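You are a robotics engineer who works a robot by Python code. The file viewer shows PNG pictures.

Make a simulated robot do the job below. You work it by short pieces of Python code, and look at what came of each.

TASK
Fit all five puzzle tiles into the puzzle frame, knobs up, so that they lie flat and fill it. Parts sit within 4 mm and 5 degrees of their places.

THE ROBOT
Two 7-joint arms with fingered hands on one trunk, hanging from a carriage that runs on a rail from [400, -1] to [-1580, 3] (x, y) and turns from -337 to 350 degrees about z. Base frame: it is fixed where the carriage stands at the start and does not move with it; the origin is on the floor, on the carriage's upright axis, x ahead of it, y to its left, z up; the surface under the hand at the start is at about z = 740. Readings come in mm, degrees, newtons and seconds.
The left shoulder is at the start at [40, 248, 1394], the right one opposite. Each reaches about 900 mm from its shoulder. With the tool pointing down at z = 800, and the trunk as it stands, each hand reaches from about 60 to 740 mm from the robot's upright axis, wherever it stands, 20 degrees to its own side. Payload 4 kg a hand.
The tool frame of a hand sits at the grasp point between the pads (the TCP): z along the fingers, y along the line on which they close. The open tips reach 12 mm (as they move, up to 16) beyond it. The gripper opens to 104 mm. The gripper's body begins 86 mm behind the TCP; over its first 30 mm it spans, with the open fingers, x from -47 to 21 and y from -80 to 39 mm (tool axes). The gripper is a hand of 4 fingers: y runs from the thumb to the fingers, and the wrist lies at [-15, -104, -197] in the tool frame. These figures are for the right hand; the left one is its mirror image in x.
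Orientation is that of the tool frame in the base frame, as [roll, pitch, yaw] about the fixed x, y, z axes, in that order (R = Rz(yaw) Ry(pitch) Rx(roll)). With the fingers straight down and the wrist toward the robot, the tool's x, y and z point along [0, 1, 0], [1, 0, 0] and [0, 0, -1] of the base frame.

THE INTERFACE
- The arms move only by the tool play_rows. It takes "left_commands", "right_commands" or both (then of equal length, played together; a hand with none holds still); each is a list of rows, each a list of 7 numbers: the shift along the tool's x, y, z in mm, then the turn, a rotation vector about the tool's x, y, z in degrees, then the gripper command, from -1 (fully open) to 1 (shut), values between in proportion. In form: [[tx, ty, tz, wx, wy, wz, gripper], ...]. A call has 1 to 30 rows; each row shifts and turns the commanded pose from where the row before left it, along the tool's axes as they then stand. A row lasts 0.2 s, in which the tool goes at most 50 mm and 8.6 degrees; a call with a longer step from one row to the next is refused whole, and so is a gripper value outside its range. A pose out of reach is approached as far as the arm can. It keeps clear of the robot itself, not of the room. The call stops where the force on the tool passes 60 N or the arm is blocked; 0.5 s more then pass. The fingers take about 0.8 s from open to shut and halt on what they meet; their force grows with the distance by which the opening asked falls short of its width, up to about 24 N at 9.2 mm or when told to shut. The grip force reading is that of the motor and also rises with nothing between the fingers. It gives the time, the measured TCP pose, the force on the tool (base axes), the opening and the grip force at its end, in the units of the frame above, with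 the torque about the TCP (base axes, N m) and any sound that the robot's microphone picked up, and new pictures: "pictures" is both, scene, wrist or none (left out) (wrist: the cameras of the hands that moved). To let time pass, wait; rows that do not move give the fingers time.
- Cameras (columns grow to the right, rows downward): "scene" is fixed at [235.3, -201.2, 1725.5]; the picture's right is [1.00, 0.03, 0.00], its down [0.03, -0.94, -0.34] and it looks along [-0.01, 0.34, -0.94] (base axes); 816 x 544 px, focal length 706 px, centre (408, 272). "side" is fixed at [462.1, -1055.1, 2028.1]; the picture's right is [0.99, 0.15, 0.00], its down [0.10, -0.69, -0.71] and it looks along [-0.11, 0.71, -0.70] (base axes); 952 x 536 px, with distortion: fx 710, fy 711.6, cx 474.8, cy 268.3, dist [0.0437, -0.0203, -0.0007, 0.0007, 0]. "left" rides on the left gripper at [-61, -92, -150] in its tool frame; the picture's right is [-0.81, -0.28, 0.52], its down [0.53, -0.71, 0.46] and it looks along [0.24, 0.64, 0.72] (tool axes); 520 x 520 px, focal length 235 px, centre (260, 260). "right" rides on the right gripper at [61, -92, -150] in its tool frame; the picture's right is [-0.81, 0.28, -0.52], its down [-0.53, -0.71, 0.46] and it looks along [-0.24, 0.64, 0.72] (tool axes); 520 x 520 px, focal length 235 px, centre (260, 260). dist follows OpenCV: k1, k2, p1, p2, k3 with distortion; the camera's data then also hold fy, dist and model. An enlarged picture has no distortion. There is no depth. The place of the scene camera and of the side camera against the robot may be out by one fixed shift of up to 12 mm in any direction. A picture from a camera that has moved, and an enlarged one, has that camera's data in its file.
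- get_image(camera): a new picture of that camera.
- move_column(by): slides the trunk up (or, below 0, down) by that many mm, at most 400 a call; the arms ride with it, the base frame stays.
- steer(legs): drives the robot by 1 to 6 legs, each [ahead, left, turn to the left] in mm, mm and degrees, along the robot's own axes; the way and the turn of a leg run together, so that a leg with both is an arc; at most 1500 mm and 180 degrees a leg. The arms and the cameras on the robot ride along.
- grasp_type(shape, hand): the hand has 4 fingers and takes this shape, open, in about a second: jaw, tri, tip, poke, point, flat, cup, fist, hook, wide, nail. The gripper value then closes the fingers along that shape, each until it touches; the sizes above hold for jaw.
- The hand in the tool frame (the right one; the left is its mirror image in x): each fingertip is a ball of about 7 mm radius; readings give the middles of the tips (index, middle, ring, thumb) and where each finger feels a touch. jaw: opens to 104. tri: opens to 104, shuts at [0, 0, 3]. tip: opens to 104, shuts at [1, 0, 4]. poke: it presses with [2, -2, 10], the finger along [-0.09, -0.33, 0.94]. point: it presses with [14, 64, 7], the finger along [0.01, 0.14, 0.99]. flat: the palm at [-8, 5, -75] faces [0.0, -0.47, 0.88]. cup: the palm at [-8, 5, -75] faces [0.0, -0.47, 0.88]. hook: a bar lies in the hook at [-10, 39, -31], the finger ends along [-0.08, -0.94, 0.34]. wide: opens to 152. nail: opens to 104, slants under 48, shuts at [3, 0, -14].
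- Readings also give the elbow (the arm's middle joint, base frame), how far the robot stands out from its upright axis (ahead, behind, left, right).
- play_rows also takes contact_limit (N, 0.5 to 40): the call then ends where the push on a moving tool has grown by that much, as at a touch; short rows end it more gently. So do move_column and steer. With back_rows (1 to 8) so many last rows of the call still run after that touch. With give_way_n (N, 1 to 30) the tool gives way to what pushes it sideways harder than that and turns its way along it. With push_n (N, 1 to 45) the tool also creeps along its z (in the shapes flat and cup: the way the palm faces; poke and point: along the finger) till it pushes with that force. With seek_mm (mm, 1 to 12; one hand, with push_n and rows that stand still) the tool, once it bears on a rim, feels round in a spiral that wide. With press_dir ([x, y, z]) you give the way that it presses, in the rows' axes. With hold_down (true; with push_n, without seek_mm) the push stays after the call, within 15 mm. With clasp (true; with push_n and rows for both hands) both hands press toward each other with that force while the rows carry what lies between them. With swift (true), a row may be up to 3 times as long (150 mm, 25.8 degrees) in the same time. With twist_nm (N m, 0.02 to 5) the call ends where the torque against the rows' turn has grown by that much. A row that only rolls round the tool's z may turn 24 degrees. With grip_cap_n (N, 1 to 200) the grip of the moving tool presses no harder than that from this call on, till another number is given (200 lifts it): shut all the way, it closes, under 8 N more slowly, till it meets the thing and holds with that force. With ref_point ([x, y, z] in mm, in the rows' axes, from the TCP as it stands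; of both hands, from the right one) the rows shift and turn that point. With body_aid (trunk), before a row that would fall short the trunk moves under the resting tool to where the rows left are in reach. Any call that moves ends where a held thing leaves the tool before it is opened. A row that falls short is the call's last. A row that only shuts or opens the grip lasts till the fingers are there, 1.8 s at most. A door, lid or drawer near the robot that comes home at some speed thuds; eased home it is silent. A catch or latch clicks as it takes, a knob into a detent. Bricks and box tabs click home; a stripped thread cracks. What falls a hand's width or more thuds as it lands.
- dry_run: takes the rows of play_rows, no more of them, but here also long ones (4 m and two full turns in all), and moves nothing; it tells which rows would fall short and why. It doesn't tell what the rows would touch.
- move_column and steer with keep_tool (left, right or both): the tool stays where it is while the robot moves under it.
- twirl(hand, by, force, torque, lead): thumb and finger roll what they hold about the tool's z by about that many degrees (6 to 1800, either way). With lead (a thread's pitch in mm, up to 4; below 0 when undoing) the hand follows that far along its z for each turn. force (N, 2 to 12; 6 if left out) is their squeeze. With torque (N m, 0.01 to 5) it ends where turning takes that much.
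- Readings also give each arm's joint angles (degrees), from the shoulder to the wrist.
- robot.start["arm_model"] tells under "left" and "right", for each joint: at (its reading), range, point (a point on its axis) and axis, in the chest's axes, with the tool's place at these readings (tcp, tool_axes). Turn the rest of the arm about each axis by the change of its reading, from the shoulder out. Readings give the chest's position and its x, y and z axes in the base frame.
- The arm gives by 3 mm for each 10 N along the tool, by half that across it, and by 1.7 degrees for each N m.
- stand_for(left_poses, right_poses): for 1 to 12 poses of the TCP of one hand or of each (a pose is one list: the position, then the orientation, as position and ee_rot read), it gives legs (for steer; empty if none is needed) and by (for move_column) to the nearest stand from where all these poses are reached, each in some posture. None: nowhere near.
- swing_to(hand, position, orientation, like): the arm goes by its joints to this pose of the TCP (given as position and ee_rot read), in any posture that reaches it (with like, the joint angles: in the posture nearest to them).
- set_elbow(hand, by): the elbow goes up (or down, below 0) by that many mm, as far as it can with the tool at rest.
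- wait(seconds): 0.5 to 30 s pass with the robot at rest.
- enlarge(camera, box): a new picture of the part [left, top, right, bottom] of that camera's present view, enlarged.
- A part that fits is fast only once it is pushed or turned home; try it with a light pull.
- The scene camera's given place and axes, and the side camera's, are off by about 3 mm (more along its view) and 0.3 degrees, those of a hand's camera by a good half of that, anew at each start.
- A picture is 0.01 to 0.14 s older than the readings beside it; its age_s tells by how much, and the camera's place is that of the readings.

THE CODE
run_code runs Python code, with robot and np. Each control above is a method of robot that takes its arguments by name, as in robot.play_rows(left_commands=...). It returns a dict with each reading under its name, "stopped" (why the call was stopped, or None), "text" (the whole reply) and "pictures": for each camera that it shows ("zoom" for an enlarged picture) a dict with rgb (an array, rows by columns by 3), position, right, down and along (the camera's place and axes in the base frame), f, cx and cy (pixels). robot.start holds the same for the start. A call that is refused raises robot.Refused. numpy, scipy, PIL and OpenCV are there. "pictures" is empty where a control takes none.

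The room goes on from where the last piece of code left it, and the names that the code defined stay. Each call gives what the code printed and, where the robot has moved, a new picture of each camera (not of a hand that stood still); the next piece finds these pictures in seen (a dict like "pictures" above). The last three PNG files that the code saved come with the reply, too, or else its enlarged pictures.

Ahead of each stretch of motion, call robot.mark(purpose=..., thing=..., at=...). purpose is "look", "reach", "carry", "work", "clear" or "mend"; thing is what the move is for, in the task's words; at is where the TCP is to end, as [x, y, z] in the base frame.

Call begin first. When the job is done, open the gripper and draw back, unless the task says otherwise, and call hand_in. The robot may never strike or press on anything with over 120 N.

Request:
begin()

```text
The code runs in /workdir/runs/start0.
time_s: 0.0
left_position: [343.1, 305.8, 1010.2]
left_ee_rot: [180.0, -0.1, 89.9]
left_force: [-0.6, -0.4, 0.0]
left_wrist_torque: [0.0, 0.01, 0.0]
left_width: 103.5
left_finger_force: 0.1
left_shape: jaw
left_fingertips: [[-5.2, 58.3, 3.0], [11.3, 59.6, 4.3], [28.5, 60.5, 0.4], [-0.1, -59.3, 2.2]]
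left_joint angles: [-33.6, 21.3, 10.7, 141.5, 18.1, -71.2, 10.7]
left_elbow: [-100.0, 370.5, 1128.4]
right_position: [519.1, -108.4, 982.9]
right_ee_rot: [-179.9, 0.0, 90.0]
right_force: [-0.5, -0.2, -0.1]
right_wrist_torque: [-0.03, 0.03, 0.02]
right_width: 103.5
right_finger_force: 0.1
right_shape: jaw
right_fingertips: [[6.2, 58.3, 3.2], [-10.9, 59.6, 3.8], [-27.8, 58.8, 0.2], [-0.2, -59.1, 1.8]]
right_joint angles: [12.9, 15.8, -32.1, 107.7, -0.4, -79.1, 35.5]
right_elbow: [133.7, -322.1, 1091.1]
trunk travel left (down, up): [-516.0, 247.0]
robot x, y, heading: [-0.1, -1.9, 0.1]
stands out: [595.0, 166.0, 440.0, 393.0]
chest position: [-0.1, 1.0, 1394.5]
chest axes: [[1.0, 0.0, 0.0], [0.0, 1.0, 0.0], [0.0, 0.0, 1.0]]
at 0 s; pictures: scene, right, left, side
```

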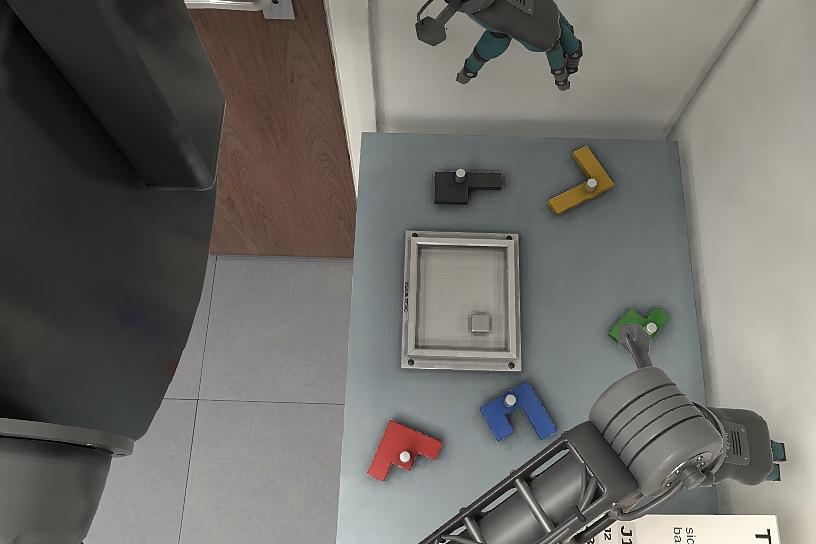

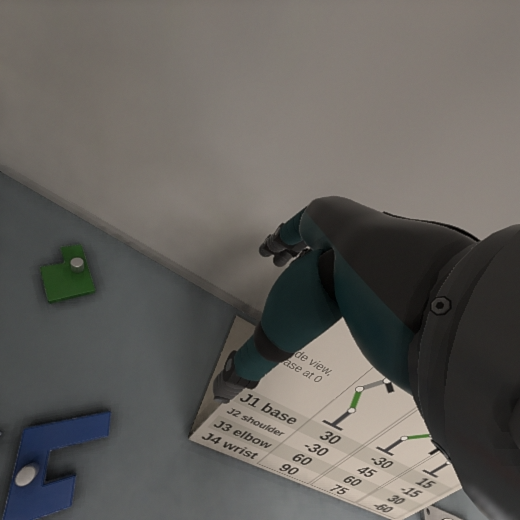

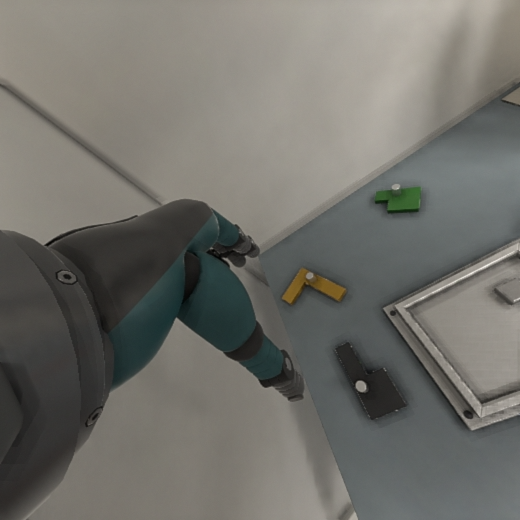

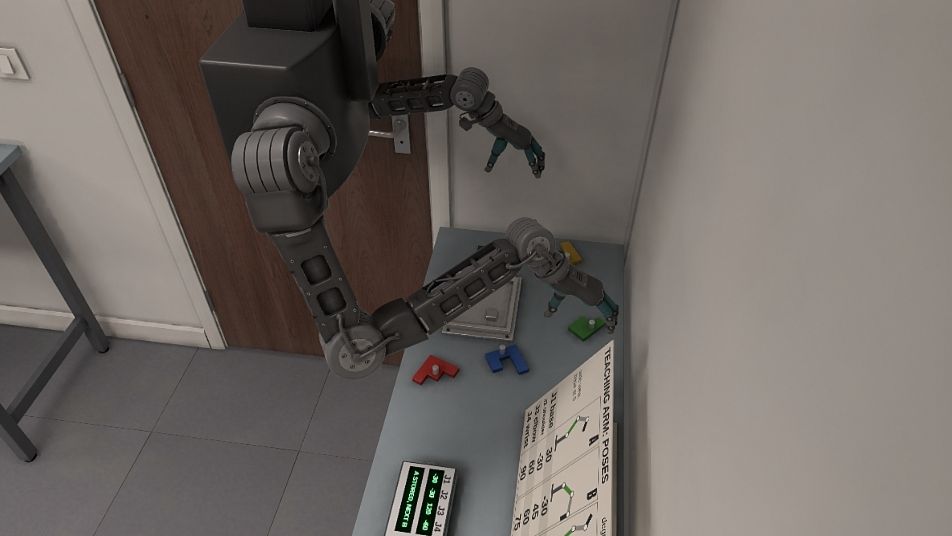

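```python
import numpy as np, json, cv2
from PIL import Image
print(robot.start.keys())
for k,v in robot.start['pictures'].items():
    print(k,{a:b for a,b in v.items() if a!='rgb'})
print(robot.start['arm_model'])
Z={}
def zoom(name,cam,box):
    r=robot.enlarge(camera=cam,box=box)
    p=r['pictures']['zoom']
    Z[name]=p
    Image.fromarray(p['rgb']).save(f'{name}.png')
    print(name,p['rgb'].shape,{a:b for a,b in p.items() if a!='rgb'})
    return p
zoom('frame','scene',[385,220,545,380])
zoom('all','scene',[340,130,700,500])
```

```text
dict_keys(['stopped', 'text', 'time_s', 'left_position', 'left_ee_rot', 'left_force', 'left_wrist_torque', 'left_width', 'left_finger_force', 'left_shape', 'left_fingertips', 'left_joint angles', 'left_elbow', 'right_position', 'right_ee_rot', 'right_force', 'right_wrist_torque', 'right_width', 'right_finger_force', 'right_shape', 'right_fingertips', 'right_joint angles', 'right_elbow', 'trunk travel left (down, up)', 'robot x, y, heading', 'stands out', 'chest position', 'chest axes', 'pictures', 'arm_model'])
scene {'position': array([ 235.3, -201.2, 1725.5]), 'right': array([0.9996, 0.0299, 0.    ]), 'down': array([ 0.0282, -0.94  , -0.3399]), 'along': array([-0.0102,  0.3397, -0.9405]), 'f': 705.5, 'cx': 408.0, 'cy': 272.0, 'age_s': 0.085}
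right {'position': array([ 427.6,  -47.4, 1132.3]), 'right': array([ 0.2767, -0.8103,  0.5165]), 'down': array([-0.713 , -0.5335, -0.4551]), 'along': array([ 0.6443, -0.2423, -0.7253]), 'f': 234.6, 'cx': 260.0, 'cy': 260.0, 'age_s': 0.016}
left {'position': array([ 252.2,  245.8, 1159.5]), 'right': array([-0.2757, -0.81  , -0.5175]), 'down': array([-0.713 ,  0.5335, -0.455 ]), 'along': array([ 0.6447,  0.2435, -0.7247]), 'f': 234.6, 'cx': 260.0, 'cy': 260.0, 'age_s': 0.045}
side {'position': array([  462.1, -1055.1,  2028.1]), 'right': array([0.9889, 0.1485, 0.    ]), 'down': array([ 0.1039, -0.692 , -0.7144]), 'along': array([-0.1061,  0.7065, -0.6997]), 'f': 710.0, 'cx': 474.8, 'cy': 268.3, 'fy': 711.6, 'dist': array([ 0.0437, -0.0203, -0.0007,  0.0007,  0.    ]), 'model': 'radial', 'age_s': 0.079}
{'left': {'at': [-33.65, 21.26, 10.75, 141.45, 18.11, -71.19, 10.66], 'range': [[-66.0, 170.0], [-23.0, 147.0], [-147.0, 147.0], [2.0, 144.0], [-164.0, 164.0], [-115.0, 115.0], [-172.0, 172.0]], 'point': [[40.0, 176.5, 0.0], [40.0, 248.3, 0.0], [-10.3, 283.6, -75.5], [-101.2, 371.3, -266.7], [14.8, 362.7, -259.3], [238.8, 320.8, -187.0], [271.9, 320.8, -230.9]], 'axis': [[0.0, -1.0, 0.0], [0.8324, 0.0, -0.5541], [0.5164, -0.3627, 0.7758], [-0.0422, -0.9156, -0.3999], [-0.9369, 0.1753, -0.3025], [-0.148, -0.9827, -0.1112], [-0.6019, 0.0003, 0.7986]], 'slides': [False, False, False, False, False, False, False], 'tcp': [343.2, 305.7, -384.2], 'tool_axes': [[0.0003, 1.0, -0.0002], [1.0, -0.0003, 0.0001], [0.0001, -0.0002, -1.0]]}, 'right': {'at': [12.86, 15.84, -32.15, 107.71, -0.38, -79.12, 35.51], 'range': [[-66.0, 170.0], [-23.0, 147.0], [-147.0, 147.0], [2.0, 144.0], [-164.0, 164.0], [-115.0, 115.0], [-172.0, 172.0]], 'point': [[40.0, -176.5, 0.0], [40.0, -248.3, 0.0], [60.8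, -274.8, -91.3], [135.8, -321.1, -302.9], [234.7, -260.1, -292.8], [414.5, -123.7, -213.9], [447.6, -123.7, -257.9]], 'axis': [[0.0, -1.0, 0.0], [-0.9749, 0.0, -0.2225], [0.2141, -0.2729, -0.9379], [0.4674, -0.8145, 0.3437], [0.752, 0.5707, 0.3299], [0.4643, -0.8138, 0.3494], [0.6015, 0.0001, -0.7989]], 'slides': [False, False, False, False, False, False, False], 'tcp': [518.8, -108.7, -411.2], 'tool_axes': [[-0.0004, 1.0, -0.0001], [1.0, 0.0004, -0.0004], [-0.0004, -0.0001, -1.0]]}}
frame (544, 816, 3) {'position': array([ 235.3, -201.2, 1725.5]), 'right': array([0.9996, 0.0299, 0.    ]), 'down': array([ 0.0282, -0.94  , -0.3399]), 'along': array([-0.0102,  0.3397, -0.9405]), 'f': 2398.7, 'cx': 214.2, 'cy': 176.8, 'age_s': 0.085}
all (544, 816, 3) {'position': array([ 235.3, -201.2, 1725.5]), 'right': array([0.9996, 0.0299, 0.    ]), 'down': array([ 0.0282, -0.94  , -0.3399]), 'along': array([-0.0102,  0.3397, -0.9405]), 'f': 1037.3, 'cx': 243.3, 'cy': 208.8, 'age_s': 0.085}
at 0 s; pictures: frame.png, all.png
```

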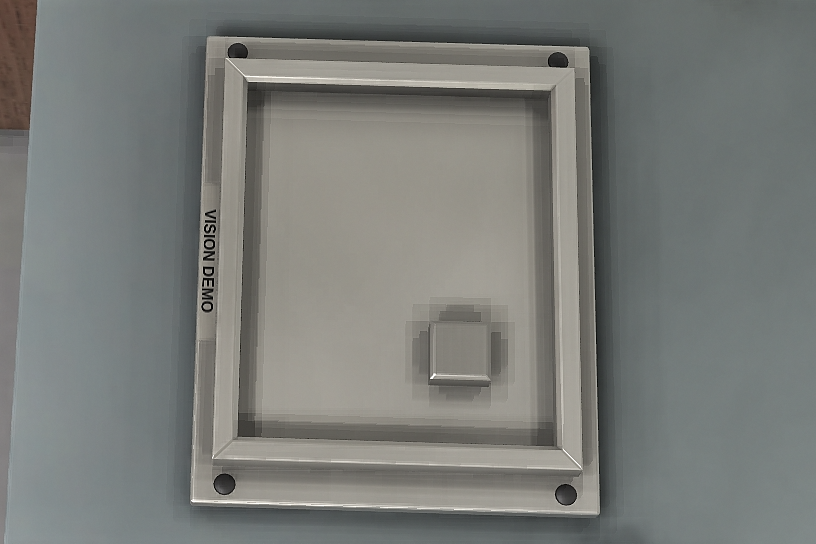

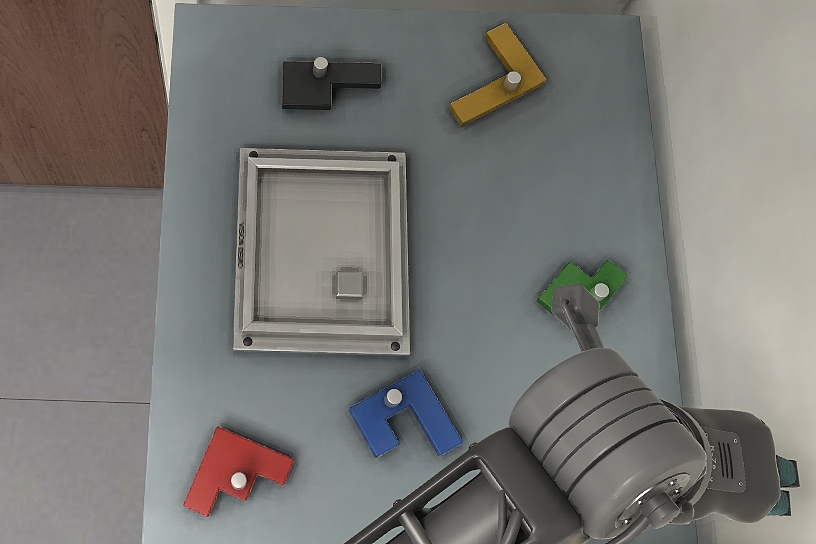

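```python
def ray(p,u,v):
    if 'dist' in p and p.get('dist') is not None:
        K=np.array([[p['f'],0,p['cx']],[0,p.get('fy',p['f']),p['cy']],[0,0,1]])
        x,y=cv2.undistortPoints(np.array([[[u,v]]],float),K,np.array(p['dist']))[0,0]
    else:
        x=(u-p['cx'])/p['f'];y=(v-p['cy'])/p['f']
    d=p['right']*x+p['down']*y+p['along']
    return d/np.linalg.norm(d)
def bp(p,u,v,z):
    d=ray(p,u,v); o=p['position']; return o+d*(z-o[2])/d[2]
def proj(p,X):
    X=np.asarray(X,float); q=X-p['position']
    x=(q@p['right'])/(q@p['along']); y=(q@p['down'])/(q@p['along'])
    if 'dist' in p and p.get('dist') is not None:
        k1,k2,p1,p2,k3=p['dist']; r2=x*x+y*y; s=1+k1*r2+k2*r2*r2+k3*r2**3
        x,y=x*s+2*p1*x*y+p2*(r2+2*x*x), y*s+p1*(r2+2*y*y)+2*p2*x*y
    return np.stack([p['cx']+p['f']*x,p['cy']+p.get('fy',p['f'])*y],-1)
def tri(obs):
    A=np.zeros((3,3));b=np.zeros(3)
    for p,u,v in obs:
        d=ray(p,u,v);M=np.eye(3)-np.outer(d,d);A+=M;b+=M@p['position']
    X=np.linalg.solve(A,b)
    return X,[np.round(proj(p,X)-[u,v],1) for p,u,v in obs]
def rect(p,cx,cy,z,half=70,s=6):
    n=int(2*half*s)
    xs=cx-half+(np.arange(n)+.5)/s; ys=cy+half-(np.arange(n)+.5)/s
    X,Y=np.meshgrid(xs,ys); P=np.stack([X,Y,np.full_like(X,z)],-1)
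    uv=proj(p,P).astype(np.float32)
    return cv2.remap(p['rgb'],uv[...,0]-0.5,uv[...,1]-0.5,cv2.INTER_CUBIC)
def grid(im,cx,cy,half,s,step=10):
    im=im.copy()
    for x in range(int(np.ceil((cx-half)/step))*step,int(cx+half)+1,step):
        u=int(round((x-cx+half)*s)); cv2.line(im,(u,0),(u,8),(255,255,0),1); 
        if x%(2*step)==0: cv2.putText(im,str(x),(u-12,20),0,0.4,(255,255,0),1)
    for y in range(int(np.ceil((cy-half)/step))*step,int(cy+half)+1,step):
        v=int(round((cy+half-y)*s)); cv2.line(im,(0,v),(8,v),(255,255,0),1)
        if y%(2*step)==0: cv2.putText(im,str(y),(10,v+4),0,0.4,(255,255,0),1)
    return im
cent={'black':(468,187),'yellow':(582,180),'green':(639,328),'blue':(518,412),'red':(404,450)}
for k,(u,v) in cent.items():
    zoom(k,'scene',[u-68,v-45,u+68,v+45])
    print(k,bp(robot.start['pictures']['scene'],u,v,748))
ims=[Z[k]['rgb'][:,136:680] for k in cent]
ims.append(np.zeros_like(ims[0]))
Image.fromarray(np.vstack([np.hstack(ims[:3]),np.hstack(ims[3:])])).save('tiles.png')
```

```text
black (544, 816, 3) {'position': array([ 235.3, -201.2, 1725.5]), 'right': array([0.9996, 0.0299, 0.    ]), 'down': array([ 0.0282, -0.94  , -0.3399]), 'along': array([-0.0102,  0.3397, -0.9405]), 'f': 4232.9, 'cx': 48.0, 'cy': 782.0, 'age_s': 0.085}
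black [312.90299347 293.76762431 748.        ]
yellow (544, 816, 3) {'position': array([ 235.3, -201.2, 1725.5]), 'right': array([0.9996, 0.0299, 0.    ]), 'down': array([ 0.0282, -0.94  , -0.3399]), 'along': array([-0.0102,  0.3397, -0.9405]), 'f': 4232.9, 'cx': -636.0, 'cy': 824.0, 'age_s': 0.085}
yellow [489.07027663 311.07327749 748.        ]
green (544, 816, 3) {'position': array([ 235.3, -201.2, 1725.5]), 'right': array([0.9996, 0.0299, 0.    ]), 'down': array([ 0.0282, -0.94  , -0.3399]), 'along': array([-0.0102,  0.3397, -0.9405]), 'f': 4232.9, 'cx': -978.0, 'cy': -64.0, 'age_s': 0.085}
green [557.94208096  76.52316483 748.        ]
blue (544, 816, 3) {'position': array([ 235.3, -201.2, 1725.5]), 'right': array([0.9996, 0.0299, 0.    ]), 'down': array([ 0.0282, -0.94  , -0.3399]), 'along': array([-0.0102,  0.3397, -0.9405]), 'f': 4232.9, 'cx': -252.0, 'cy': -568.0, 'age_s': 0.085}
blue [381.98216676 -48.1403806  748.        ]
red (544, 816, 3) {'position': array([ 235.3, -201.2, 1725.5]), 'right': array([0.9996, 0.0299, 0.    ]), 'down': array([ 0.0282, -0.94  , -0.3399]), 'along': array([-0.0102,  0.3397, -0.9405]), 'f': 4232.9, 'cx': 432.0, 'cy': -796.0, 'age_s': 0.085}
red [ 226.96331941 -103.69807258  748.        ]
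at 0 s; pictures: blue.png, red.png, tiles.png
```

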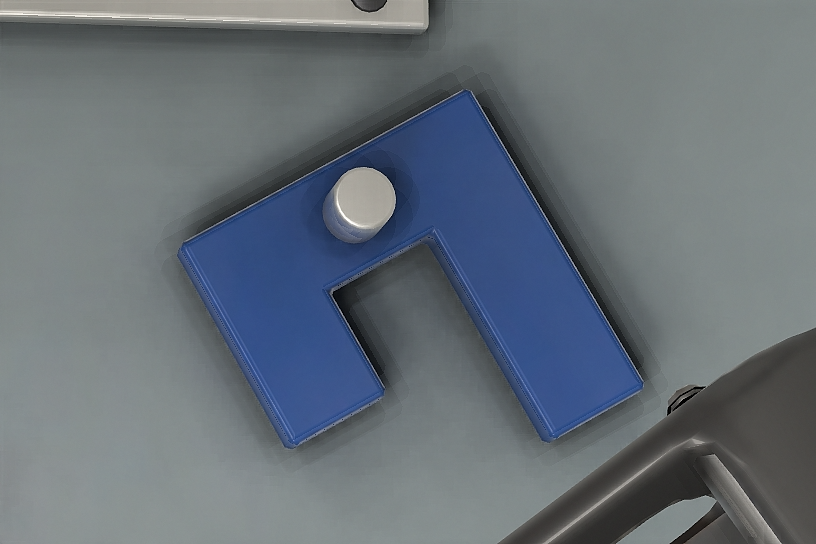

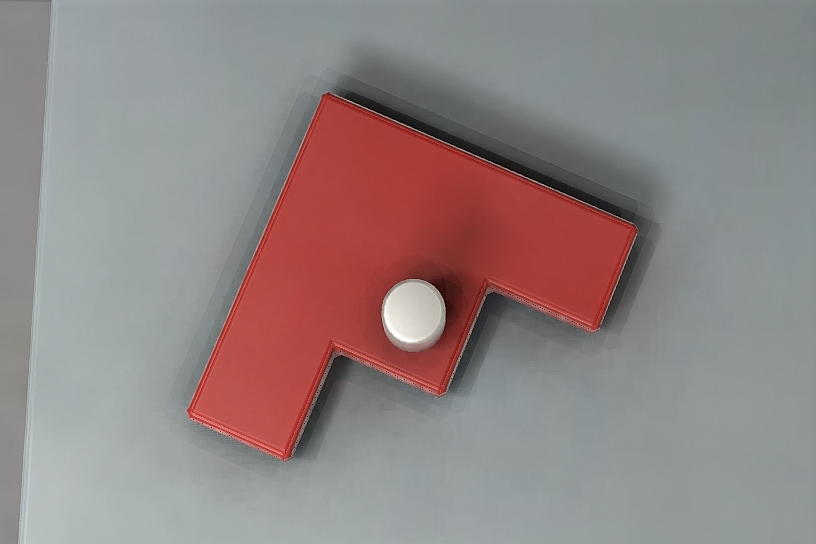

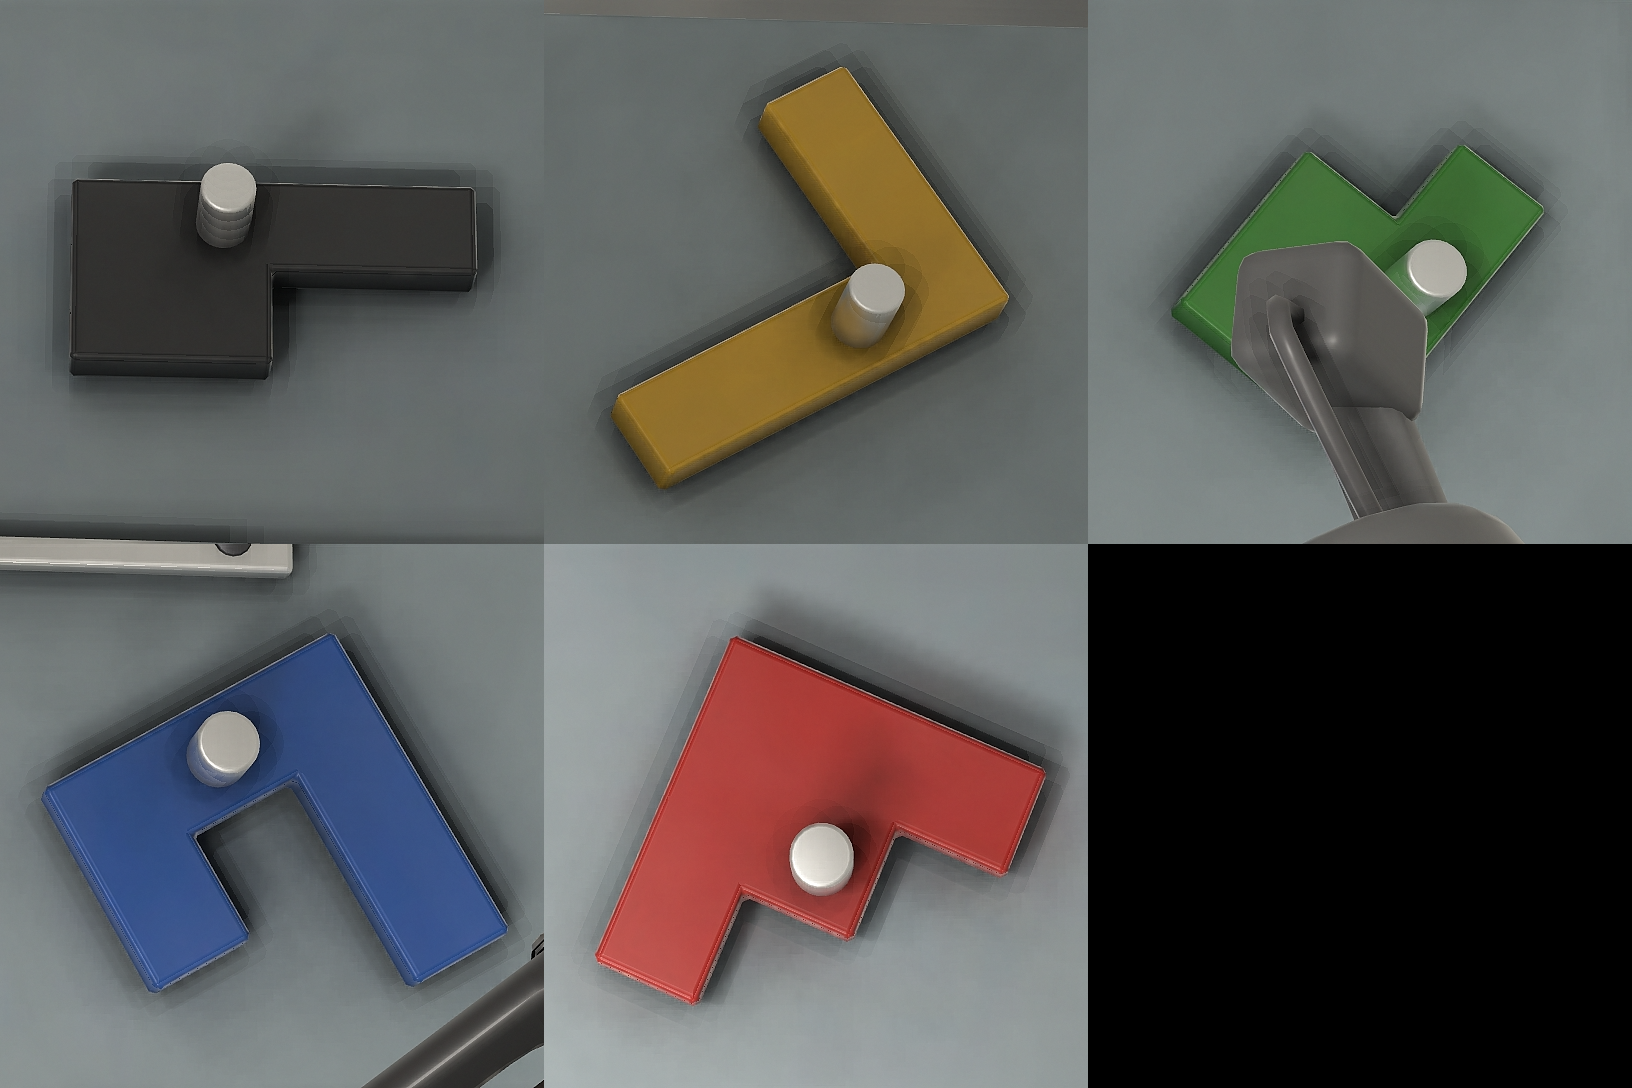

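```python
zoom('L_by','left',[270,255,430,425])
zoom('L_g','left',[355,155,445,245])
zoom('L_f','left',[370,240,520,440])
```

```text
L_by (520, 520, 3) {'position': array([ 252.2,  245.8, 1159.5]), 'right': array([-0.2757, -0.81  , -0.5175]), 'down': array([-0.713 ,  0.5335, -0.455 ]), 'along': array([ 0.6447,  0.2435, -0.7247]), 'f': 717.7, 'cx': -15.3, 'cy': 15.3, 'age_s': 0.045}
L_g (520, 520, 3) {'position': array([ 252.2,  245.8, 1159.5]), 'right': array([-0.2757, -0.81  , -0.5175]), 'down': array([-0.713 ,  0.5335, -0.455 ]), 'along': array([ 0.6447,  0.2435, -0.7247]), 'f': 1355.7, 'cx': -548.9, 'cy': 606.7, 'age_s': 0.045}
L_f (520, 520, 3) {'position': array([ 252.2,  245.8, 1159.5]), 'right': array([-0.2757, -0.81  , -0.5175]), 'down': array([-0.713 ,  0.5335, -0.455 ]), 'along': array([ 0.6447,  0.2435, -0.7247]), 'f': 610.1, 'cx': -156.0, 'cy': 52.0, 'age_s': 0.045}
at 0 s; pictures: L_by.png, L_g.png, L_f.png
```

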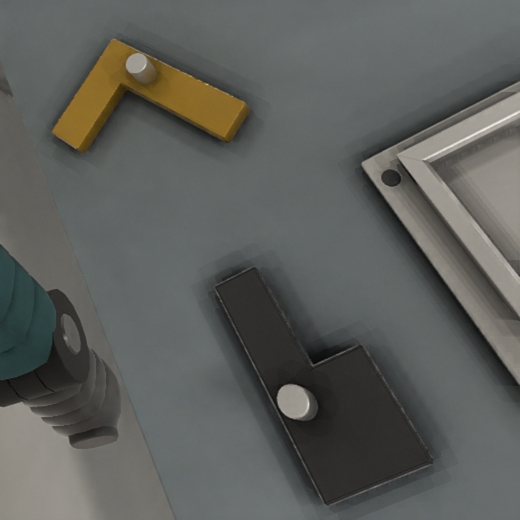

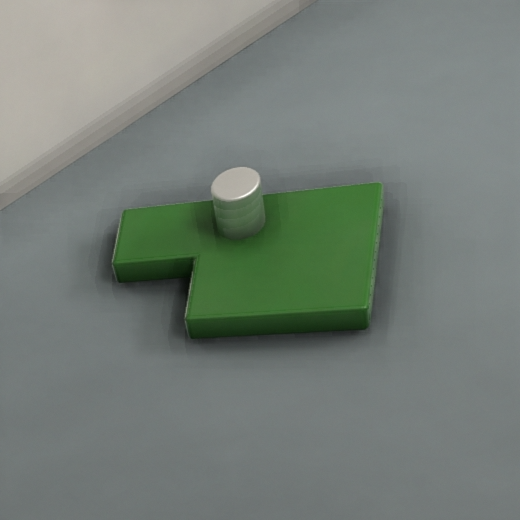

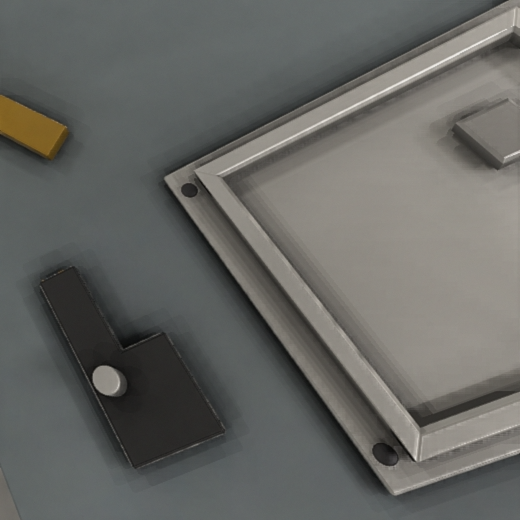

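```python
zoom('R_g','right',[25,230,115,320])
zoom('R_b','right',[0,400,120,520])
zoom('S_all','side',[400,235,630,395])
```

```text
R_g (520, 520, 3) {'position': array([ 427.6,  -47.4, 1132.3]), 'right': array([ 0.2767, -0.8103,  0.5165]), 'down': array([-0.713 , -0.5335, -0.4551]), 'along': array([ 0.6443, -0.2423, -0.7253]), 'f': 1355.7, 'cx': 1357.8, 'cy': 173.3, 'age_s': 0.016}
R_b (520, 520, 3) {'position': array([ 427.6,  -47.4, 1132.3]), 'right': array([ 0.2767, -0.8103,  0.5165]), 'down': array([-0.713 , -0.5335, -0.4551]), 'along': array([ 0.6443, -0.2423, -0.7253]), 'f': 1016.8, 'cx': 1126.7, 'cy': -606.7, 'age_s': 0.016}
S_all (537, 952, 3) {'position': array([  462.1, -1055.1,  2028.1]), 'right': array([0.9889, 0.1485, 0.    ]), 'down': array([ 0.1039, -0.692 , -0.7144]), 'along': array([-0.1061,  0.7065, -0.6997]), 'f': 2390.4, 'cx': 341.2, 'cy': 111.6, 'age_s': 0.079}
at 0 s; pictures: R_g.png, R_b.png, S_all.png
```

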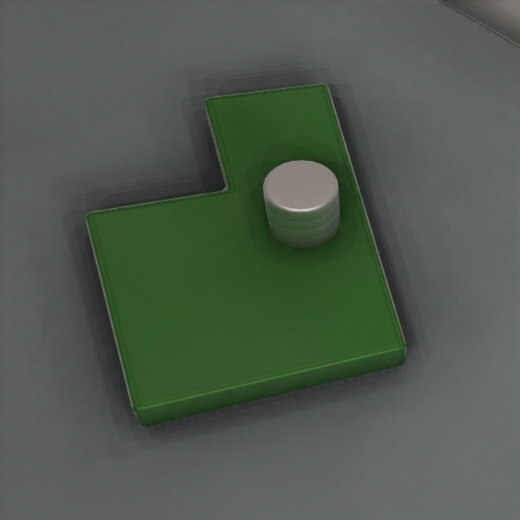

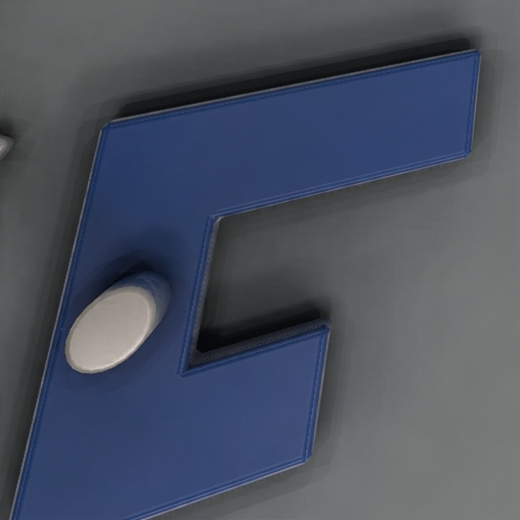

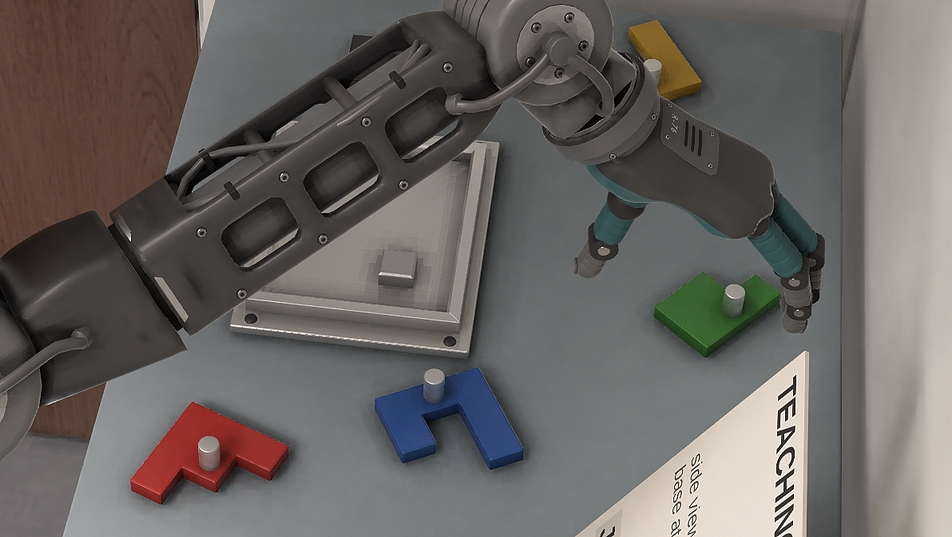

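```python
print('green LR',tri([(Z['L_g'],236,183),(Z['R_g'],301,185)]))
print('green all',tri([(Z['L_g'],236,183),(Z['R_g'],301,185),(Z['green'],485,268),(Z['S_all'],734,291)]))
print('green sc+side',tri([(Z['green'],485,268),(Z['S_all'],734,291)]))
print('blue sc+side',tri([(Z['blue'],366,197),(Z['S_all'],434,375)]))
print('blue sc+R',tri([(Z['blue'],366,197),(Z['R_b'],110,329)]))
print('red sc+side',tri([(Z['red'],414,311),(Z['S_all'],208,443)]))
print('yellow sc+L',tri([(Z['yellow'],468,289),(Z['L_by'],138,66)]))
print('yellow sc+side',tri([(Z['yellow'],468,289),(Z['S_all'],653,65)]))
print('black sc+L',tri([(Z['black'],364,187),(Z['L_by'],293,402)]))
# green corners
for a,b in [((122,210),(329,85)),((113,262),(206,98)),((196,257),(228,190)),((186,319),(86,214)),((369,308),(137,408)),((382,183),(406,346))]:
    print(tri([(Z['L_g'],*a),(Z['R_g'],*b)]))
zoom('frameA','scene',[394,222,530,312]);zoom('frameB','scene',[394,290,530,380]); zoom('S_f','side',[430,265,560,355])
```

```text
green LR (array([561.3901614 ,  74.42015738, 774.09051358]), [array([0.2, 0.1]), array([ 0. , -0.4])])
green all (array([565.89294036,  73.76550621, 771.90578825]), [array([-6.2, -3.6]), array([18.1, -8.4]), array([-10.3, -10.4]), array([-4.9,  2.9])])
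green sc+side (array([567.25560092,  70.06748219, 778.50935239]), [array([ 6.2, -2.4]), array([-2. ,  0.8])])
blue sc+side (array([370.09149086, -36.1448836 , 779.89638202]), [array([ 8.3, -2.5]), array([-2.8,  0.6])])
blue sc+R (array([367.32611621, -33.77681444, 778.62326742]), [array([ -5.1, -12.5]), array([18.9, -2.9])])
red sc+side (array([ 230.76639569, -114.57659122,  780.06542625]), [array([ 9.1, -2.1]), array([-3.1,  0.2])])
yellow sc+L (array([498.06549999, 296.38733071, 764.44930146]), [array([-6.3,  6.3]), array([-3.1, -1.3])])
yellow sc+side (array([498.49447999, 293.35192015, 775.85382912]), [array([ 7.3, -3.6]), array([-2.4,  1.1])])
black sc+L (array([299.23499478, 305.55983125, 770.926981  ]), [array([-3. ,  0.8]), array([-1.2, -1.7])])
(array([595.96508826,  95.15553346, 752.4077217 ]), [array([1.1, 0.6]), array([ 0.2, -1.7])])
(array([576.73698044, 110.57159548, 754.59988983]), [array([0.7, 0.4]), array([ 0.2, -1.2])])
(array([559.66847277,  91.57190202, 754.22594231]), [array([0.7, 0.3]), array([ 0.1, -1.1])])
(array([540.23211984, 107.93245193, 754.13857329]), [array([1. , 0.4]), array([ 0.2, -1.6])])
(array([508.32974287,  70.17171098, 754.04038873]), [array([-1.1, -0.4]), array([-0.3,  1.3])])
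(array([546.30373408,  38.09037871, 753.08769397]), [array([-0.7, -0.3]), array([-0.2,  0.8])])
frameA (544, 816, 3) {'position': array([ 235.3, -201.2, 1725.5]), 'right': array([0.9996, 0.0299, 0.    ]), 'down': array([ 0.0282, -0.94  , -0.3399]), 'along': array([-0.0102,  0.3397, -0.9405]), 'f': 4232.9, 'cx': 84.0, 'cy': 302.0, 'age_s': 0.085}
frameB (544, 816, 3) {'position': array([ 235.3, -201.2, 1725.5]), 'right': array([0.9996, 0.0299, 0.    ]), 'down': array([ 0.0282, -0.94  , -0.3399]), 'along': array([-0.0102,  0.3397, -0.9405]), 'f': 4232.9, 'cx': 84.0, 'cy': -106.0, 'age_s': 0.085}
S_f (537, 952, 3) {'position': array([  462.1, -1055.1,  2028.1]), 'right': array([0.9889, 0.1485, 0.    ]), 'down': array([ 0.1039, -0.692 , -0.7144]), 'along': array([-0.1061,  0.7065, -0.6997]), 'f': 4246.0, 'cx': 355.4, 'cy': 19.5, 'age_s': 0.079}
at 0 s; pictures: frameA.png, frameB.png, S_f.png
```

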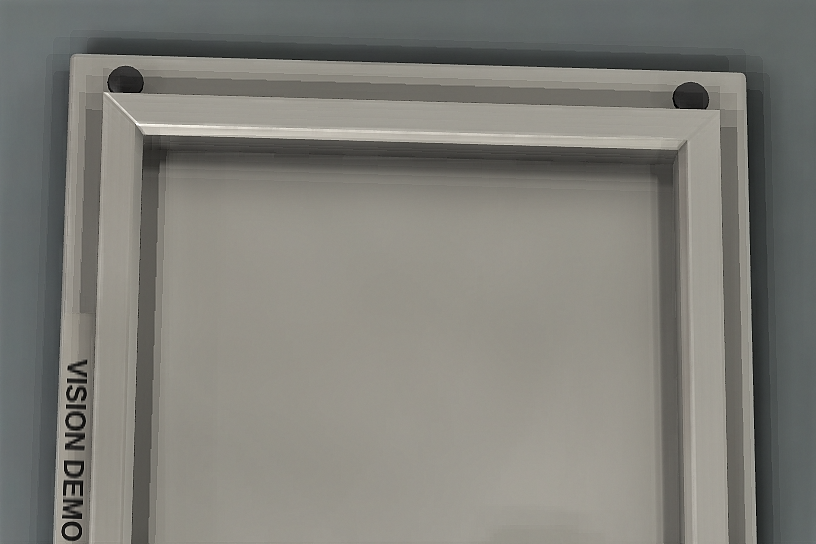

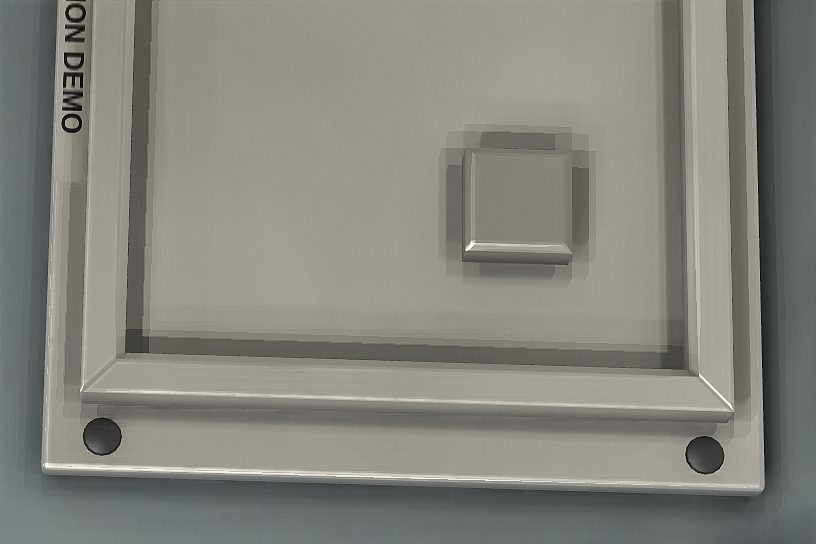

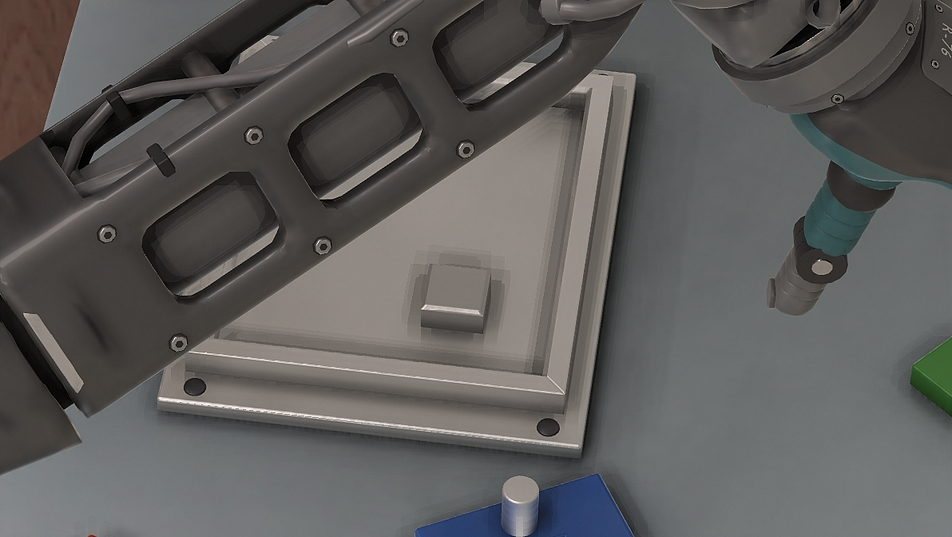

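```python
tiles={'black':dict(cells=[(0,0),(1,0),(0,1),(1,1),(2,1),(3,1)],knob=(1,1)),
'yellow':dict(cells=[(0,0),(1,0),(2,0),(3,0),(3,1),(3,2)],knob=(2,0)),
'green':dict(cells=[(0,0),(1,0),(2,0),(0,1),(1,1)],knob=(1,0)),
'blue':dict(cells=[(0,2),(1,2),(2,2),(0,1),(2,1),(2,0)],knob=(1,2)),
'red':dict(cells=[(0,2),(1,2),(2,2),(0,1),(1,1),(0,0)],knob=(1,1))}
def rot(c,k):
    x,y=c
    for _ in range(k): x,y=-y,x
    return x,y
free={(i,j) for i in range(5) for j in range(6)}-{(3,1)}
pl={}
for n,t in tiles.items():
    L=[]
    for k in range(4):
        rel=[rot((c[0]-t['knob'][0],c[1]-t['knob'][1]),k) for c in t['cells']]
        for (i,j) in free:
            s={(i+a,j+b) for a,b in rel}
            if s<=free: L.append((k,(i,j),frozenset(s)))
    pl[n]=L
sols=[]
def rec(names,used,cur):
    if not names: sols.append(dict(cur)); return
    for p in pl[names[0]]:
        if not (p[2]&used): rec(names[1:],used|p[2],cur+[(names[0],p)])
rec(list(tiles),frozenset(),[])
for s in sols:
    g=[['#']*5 for _ in range(6)]
    for n,(k,kn,cs) in s.items():
        ch={'black':'k','yellow':'y','green':'g','blue':'b','red':'r'}[n]
        for i,j in cs: g[5-j][i]=ch.upper() if (i,j)==kn else ch
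    print('\n'.join(' '.join(r) for r in g)); print({n:(v[0]*90,v[1]) for n,v in s.items()}); print()
```

```text
b b b k k
B k k K k
b b r r r
g g r R y
G g r # y
g y y Y y
{'black': (180, (3, 4)), 'yellow': (0, (3, 0)), 'green': (270, (0, 1)), 'blue': (90, (0, 4)), 'red': (0, (3, 2))}
at 0 s; pictures: none, as the robot has not moved
```

```python
from scipy.optimize import least_squares
from scipy.spatial.transform import Rotation as Rot
sol=sols[0]
outl={'black':[(0,0),(2,0),(2,1),(4,1),(4,2),(0,2)],
'yellow':[(0,0),(4,0),(4,3),(3,3),(3,1),(0,1)],
'green':[(0,0),(3,0),(3,1),(2,1),(2,2),(0,2)],
'blue':[(0,1),(1,1),(1,2),(2,2),(2,0),(3,0),(3,3),(0,3)],
'red':[(0,0),(1,0),(1,1),(2,1),(2,2),(3,2),(3,3),(0,3)]}
def outline(n,c,g):
    P=(np.array(outl[n],float)-np.array(tiles[n]['knob'])-.5)*c
    out=[]
    for i in range(len(P)):
        a=P[i]-P[i-1]; b=P[(i+1)%len(P)]-P[i]; a/=np.linalg.norm(a); b/=np.linalg.norm(b)
        out.append(P[i]+g*(np.array([-a[1],a[0]])+np.array([-b[1],b[0]])))
    return np.array(out)
def R2(t): t=np.radians(t); return np.array([[np.cos(t),-np.sin(t)],[np.sin(t),np.cos(t)]])
camof={'frame':'scene','all':'scene','frameA':'scene','frameB':'scene',**{k:'scene' for k in cent},'L_by':'left','L_g':'left','L_f':'left','R_g':'right','R_b':'right','S_all':'side','S_f':'side'}
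def corr(p,d):
    # d: shift (cam axes right,down,along) and rotvec deg (cam axes)
    q=dict(p); B=np.stack([p['right'],p['down'],p['along']],1)
    U,_,Vt=np.linalg.svd(B); B=U@Vt
    q['position']=p['position']+B@d[:3]
    B2=B@Rot.from_rotvec(np.radians(d[3:6])).as_matrix()
    q['right'],q['down'],q['along']=B2.T
    return q
obsT=[] # img,tile,vertex or 'k',u,v
def add(img,n,L,du=0):
    for c,(u,v) in L.items(): obsT.append((img,n,c,u+du,v))
add('black','black',{(0,2):(74,181),(4,2):(476,188),(4,1):(477,270),(2,1):(272,266),(2,0):(271,359),(0,0):(70,354),'k':(228,187)},136)
add('yellow','yellow',{(0,0):(669,473),(4,0):(1009,296),(4,3):(844,66),(3,3):(765,106),(0,1):(616,397),'k':(876,289)},136-544)
add('green','green',{(3,0):(1545,209),(3,1):(1463,144),(2,1):(1395,217),(2,2):(1308,151),(0,2):(1177,300),'k':(1437,268)},136-1088)
add('blue','blue',{(0,3):(182,245),(3,3):(470,89),(3,0):(645,386),(2,0):(548,438),(2,2):(434,234),(1,2):(330,289),(1,1):(386,391),(0,1):(290,444),'k':(366,197)})
add('red','red',{(0,3):(327,92),(3,3):(639,227),(3,2):(598,328),(2,2):(489,282),(2,1):(443,393),(1,1):(335,345),(1,0):(288,458),(0,0):(187,413),'k':(414,311)})
add('L_g','green',{(3,0):(122,210),(3,1):(113,262),(2,1):(196,257),(2,2):(186,319),(0,2):(369,308),(0,0):(382,183),'k':(236,183)})
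add('R_g','green',{(3,0):(329,85),(3,1):(206,98),(2,1):(228,190),(2,2):(86,214),(0,2):(137,408),(0,0):(406,346),'k':(301,185)})
add('L_by','yellow',{'k':(138,66),(4,0):(113,39),(4,3):(52,131),(3,3):(76,146),(3,1):(122,83),(0,1):(227,137),(0,0):(245,102)})
add('L_by','black',{'k':(293,402),(4,2):(215,286),(4,1):(254,267),(2,1):(312,365),(2,0):(360,345),(0,0):(431,462),(0,2):(326,504)})
add('R_b','blue',{'k':(110,329),(3,3):(104,124),(3,0):(480,50),(2,0):(470,156),(2,2):(213,217),(1,2):(184,374),(1,1):(330,322),(0,1):(308,461)})
add('S_all','green',{'k':(734,291)});add('S_all','blue',{'k':(434,375)});add('S_all','red',{'k':(208,443)});add('S_all','yellow',{'k':(653,65)})
add('S_f','blue',{'k':(520,488)})
# frame: ('o',sx,sy) outer wall top corners, ('s',..) screws
obsF=[('frameA','o',-1,1,104,92),('frameA','o',1,1,720,110),('frameB','o',-1,-1,81,391),('frameB','o',1,-1,733,411),
('frameA','s',-1,1,125,81),('frameA','s',1,1,691,98),('frameB','s',-1,-1,102,436),('frameB','s',1,-1,705,455),
('L_f','s',1,1,189,190),('L_f','s',-1,1,385,454),('L_f','o',1,1,196,170),('L_f','o',-1,1,417,459),('L_by','s',1,1,391,177),('L_by','o',1,1,397,154),
('S_f','s',-1,-1,195,386),('S_f','s',1,-1,548,427),('S_f','o',1,-1,564,393),('S_f','o',1,1,613,76)]
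names=list(tiles); cams=['scene','side','left','right']
def unpack(x):
    D=dict(c=x[0],g=x[1],zt=x[2],hk=x[3],F=x[4:7],ow=x[7:9],zo=x[9],sw=x[10:12],zs=x[12],shift=x[13:16])
    D['T']={n:x[16+3*i:19+3*i] for i,n in enumerate(names)}
    D['C']={n:x[31+6*i:37+6*i] for i,n in enumerate(cams)}
    return D
def camD(D,p,cam):
    q=corr(p,D['C'][cam])
    if cam in('scene','side'): q['position']=q['position']+D['shift']
    return q
def res(x):
    D=unpack(x); r=[]; Q={k:camD(D,Z[k],camof[k]) for k in camof}
    for img,n,c,u,v in obsT:
        T=D['T'][n]
        if c=='k': X=[T[0],T[1],D['zt']+D['hk']]
        else: X=[*(T[:2]+R2(T[2])@outline(n,D['c'],D['g'])[outl[n].index(c)]),D['zt']]
        r+=list((proj(Q[img],X)-[u,v])/1.5)
    for img,k,sx,sy,u,v in obsF:
        w=D['ow'] if k=='o' else D['sw']
        X=[*(D['F'][:2]+R2(D['F'][2])@(w*[sx,sy])),D['zo'] if k=='o' else D['zs']]
        r+=list((proj(Q[img],X)-[u,v])/1.5)
    for cam in cams:
        s=1 if cam in('scene','side') else .55
        r+=list(D['C'][cam]/(s*np.array([2,2,3,.2,.2,.2])))
    r+=list(D['shift']/6)
    return np.array(r)
x0=np.r_[26,.5,753,20,305,130,0,75,88,757,70,95,750,0,0,0, 299,305,0, 498,296,30, 561,74,50, 367,-34,30, 228,-112,-22, np.zeros(24)]
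f=least_squares(res,x0); D=unpack(f.x)
np.set_printoptions(precision=2,suppress=True,linewidth=160)
print(np.sqrt(np.mean(f.fun**2)))
sd=unpack(np.sqrt(np.diag(np.linalg.inv(f.jac.T@f.jac))))
for k in D: print(k,D[k],'+-',sd[k])
```

```text
0.8061247282599059
c 25.89151164383214 +- 0.10358903339161454
g 0.8927331286210998 +- 0.053446614742000305
zt 752.1025362078152 +- 1.9153815589237888
hk 20.127337113500506 +- 0.34249199524093366
F [301.85 115.87  -0.14] +- [1.07 0.94 0.09]
ow [74.88 87.98] +- [0.32 0.36]
zo 760.6647257250063 +- 2.016633702842294
sw [69.89 95.94] +- [0.29 0.39]
zs 748.8867332561738 +- 2.0140888310425513
shift [ 0.18  5.29 -8.02] +- [2.62 3.02 3.19]
T {'black': array([298.22, 305.65,   0.21]), 'yellow': array([493.51, 294.51,  30.17]), 'green': array([562.75,  73.95,  49.35]), 'blue': array([366.36, -31.6 ,  29.51]), 'red': array([ 227.63, -109.35,  -21.45])} +- {'black': array([1.1 , 1.23, 0.19]), 'yellow': array([1.29, 1.23, 0.17]), 'green': array([1.4 , 0.97, 0.15]), 'blue': array([1.1 , 1.04, 0.13]), 'red': array([1.15, 1.22, 0.18])}
C {'scene': array([ 0.61, -0.44,  2.26, -0.04, -0.11,  0.05]), 'side': array([-0.59,  0.14, -0.  ,  0.01, -0.18,  0.04]), 'left': array([-0.68,  0.06, -1.03, -0.04, -0.01,  0.02]), 'right': array([0.37, 0.42, 1.19, 0.07, 0.03, 0.03])} +- {'scene': array([1.82, 1.84, 2.43, 0.12, 0.12, 0.08]), 'side': array([1.87, 1.89, 2.75, 0.1 , 0.1 , 0.12]), 'left': array([0.94, 0.96, 1.18, 0.09, 0.09, 0.08]), 'right': array([0.95, 0.91, 1.25, 0.09, 0.1 , 0.09])}
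at 0 s; pictures: none, as the robot has not moved
```

```python
S={k:camD(D,robot.start['pictures'][k],k) for k in cams}
for nm,(u,v) in dict(tbl_bl=(362,132),tbl_br=(678,141),tbl_fl=(337,540),tbl_r=(716,500)).items(): print(nm,bp(S['scene'],u,v,740))
print('corner low',tri([(S['scene'],665,137),(S['side'],624,252)]))
# wall corner line: intersection of vertical planes
for cam,pts in dict(scene=[(757,2),(700,83),(668,130)],side=[(677,2),(650,130),(628,235)],left=[(2,82),(160,203)]).items():
    for u,v in pts:
        d=ray(S[cam],u,v); print(cam,S[cam]['position'][:2],np.degrees(np.arctan2(d[1],d[0])))
print('chart corner',tri([(S['side'],613,340),(S['right'],236,316),(S['scene'],777,516)]))
print('chart corner low',tri([(S['side'],525,413),(S['right'],190,438)]))
print('handle',tri([(S['scene'],274,15),(S['side'],402,148)]))
zoom('S_wall','side',[330,60,680,280]); zoom('sc_wall','scene',[180,0,480,200])
```

```text
tbl_bl [143.67 390.38 740.  ]
tbl_br [641.76 388.37 740.  ]
tbl_fl [ 142.71 -213.95  740.  ]
tbl_r [ 637.94 -149.96  740.  ]
corner low (array([650.51, 438.3 , 668.75]), [array([ 0.2, -0.1]), array([-0.1,  0.1])])
scene [ 236.06 -194.71] 56.526158338445896
scene [ 236.06 -194.71] 56.834361261740824
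scene [ 236.06 -194.71] 56.96095275936566
side [  461.71 -1049.99] 82.55375995461324
side [  461.71 -1049.99] 82.61816460602023
side [  461.71 -1049.99] 82.69872346878562
left [251.68 246.14] 26.108169237144878
left [251.68 246.14] 26.167963934036283
chart corner (array([ 580.98, -139.99,  936.25]), [array([-6.1,  8.9]), array([ 38.1, -29.9]), array([-40.5, -34.1])])
chart corner low (array([ 434.5 , -177.42,  740.72]), [array([0.4, 0. ]), array([-0.3,  0.8])])
handle (array([ 40.88, 434.38, 955.88]), [array([ 1.5, -0.2]), array([-0.8, -0. ])])
S_wall (537, 952, 3) {'position': array([  462.1, -1055.1,  2028.1]), 'right': array([0.99, 0.15, 0.  ]), 'down': array([ 0.1 , -0.69, -0.71]), 'along': array([-0.11,  0.71, -0.7 ]), 'f': 1743.2, 'cx': 402.6, 'cy': 507.9, 'age_s': 0.079}
sc_wall (544, 816, 3) {'position': array([ 235.3, -201.2, 1725.5]), 'right': array([1.  , 0.03, 0.  ]), 'down': array([ 0.03, -0.94, -0.34]), 'along': array([-0.01,  0.34, -0.94]), 'f': 1918.9, 'cx': 620.2, 'cy': 739.8, 'age_s': 0.085}
at 0 s; pictures: S_wall.png, sc_wall.png
```

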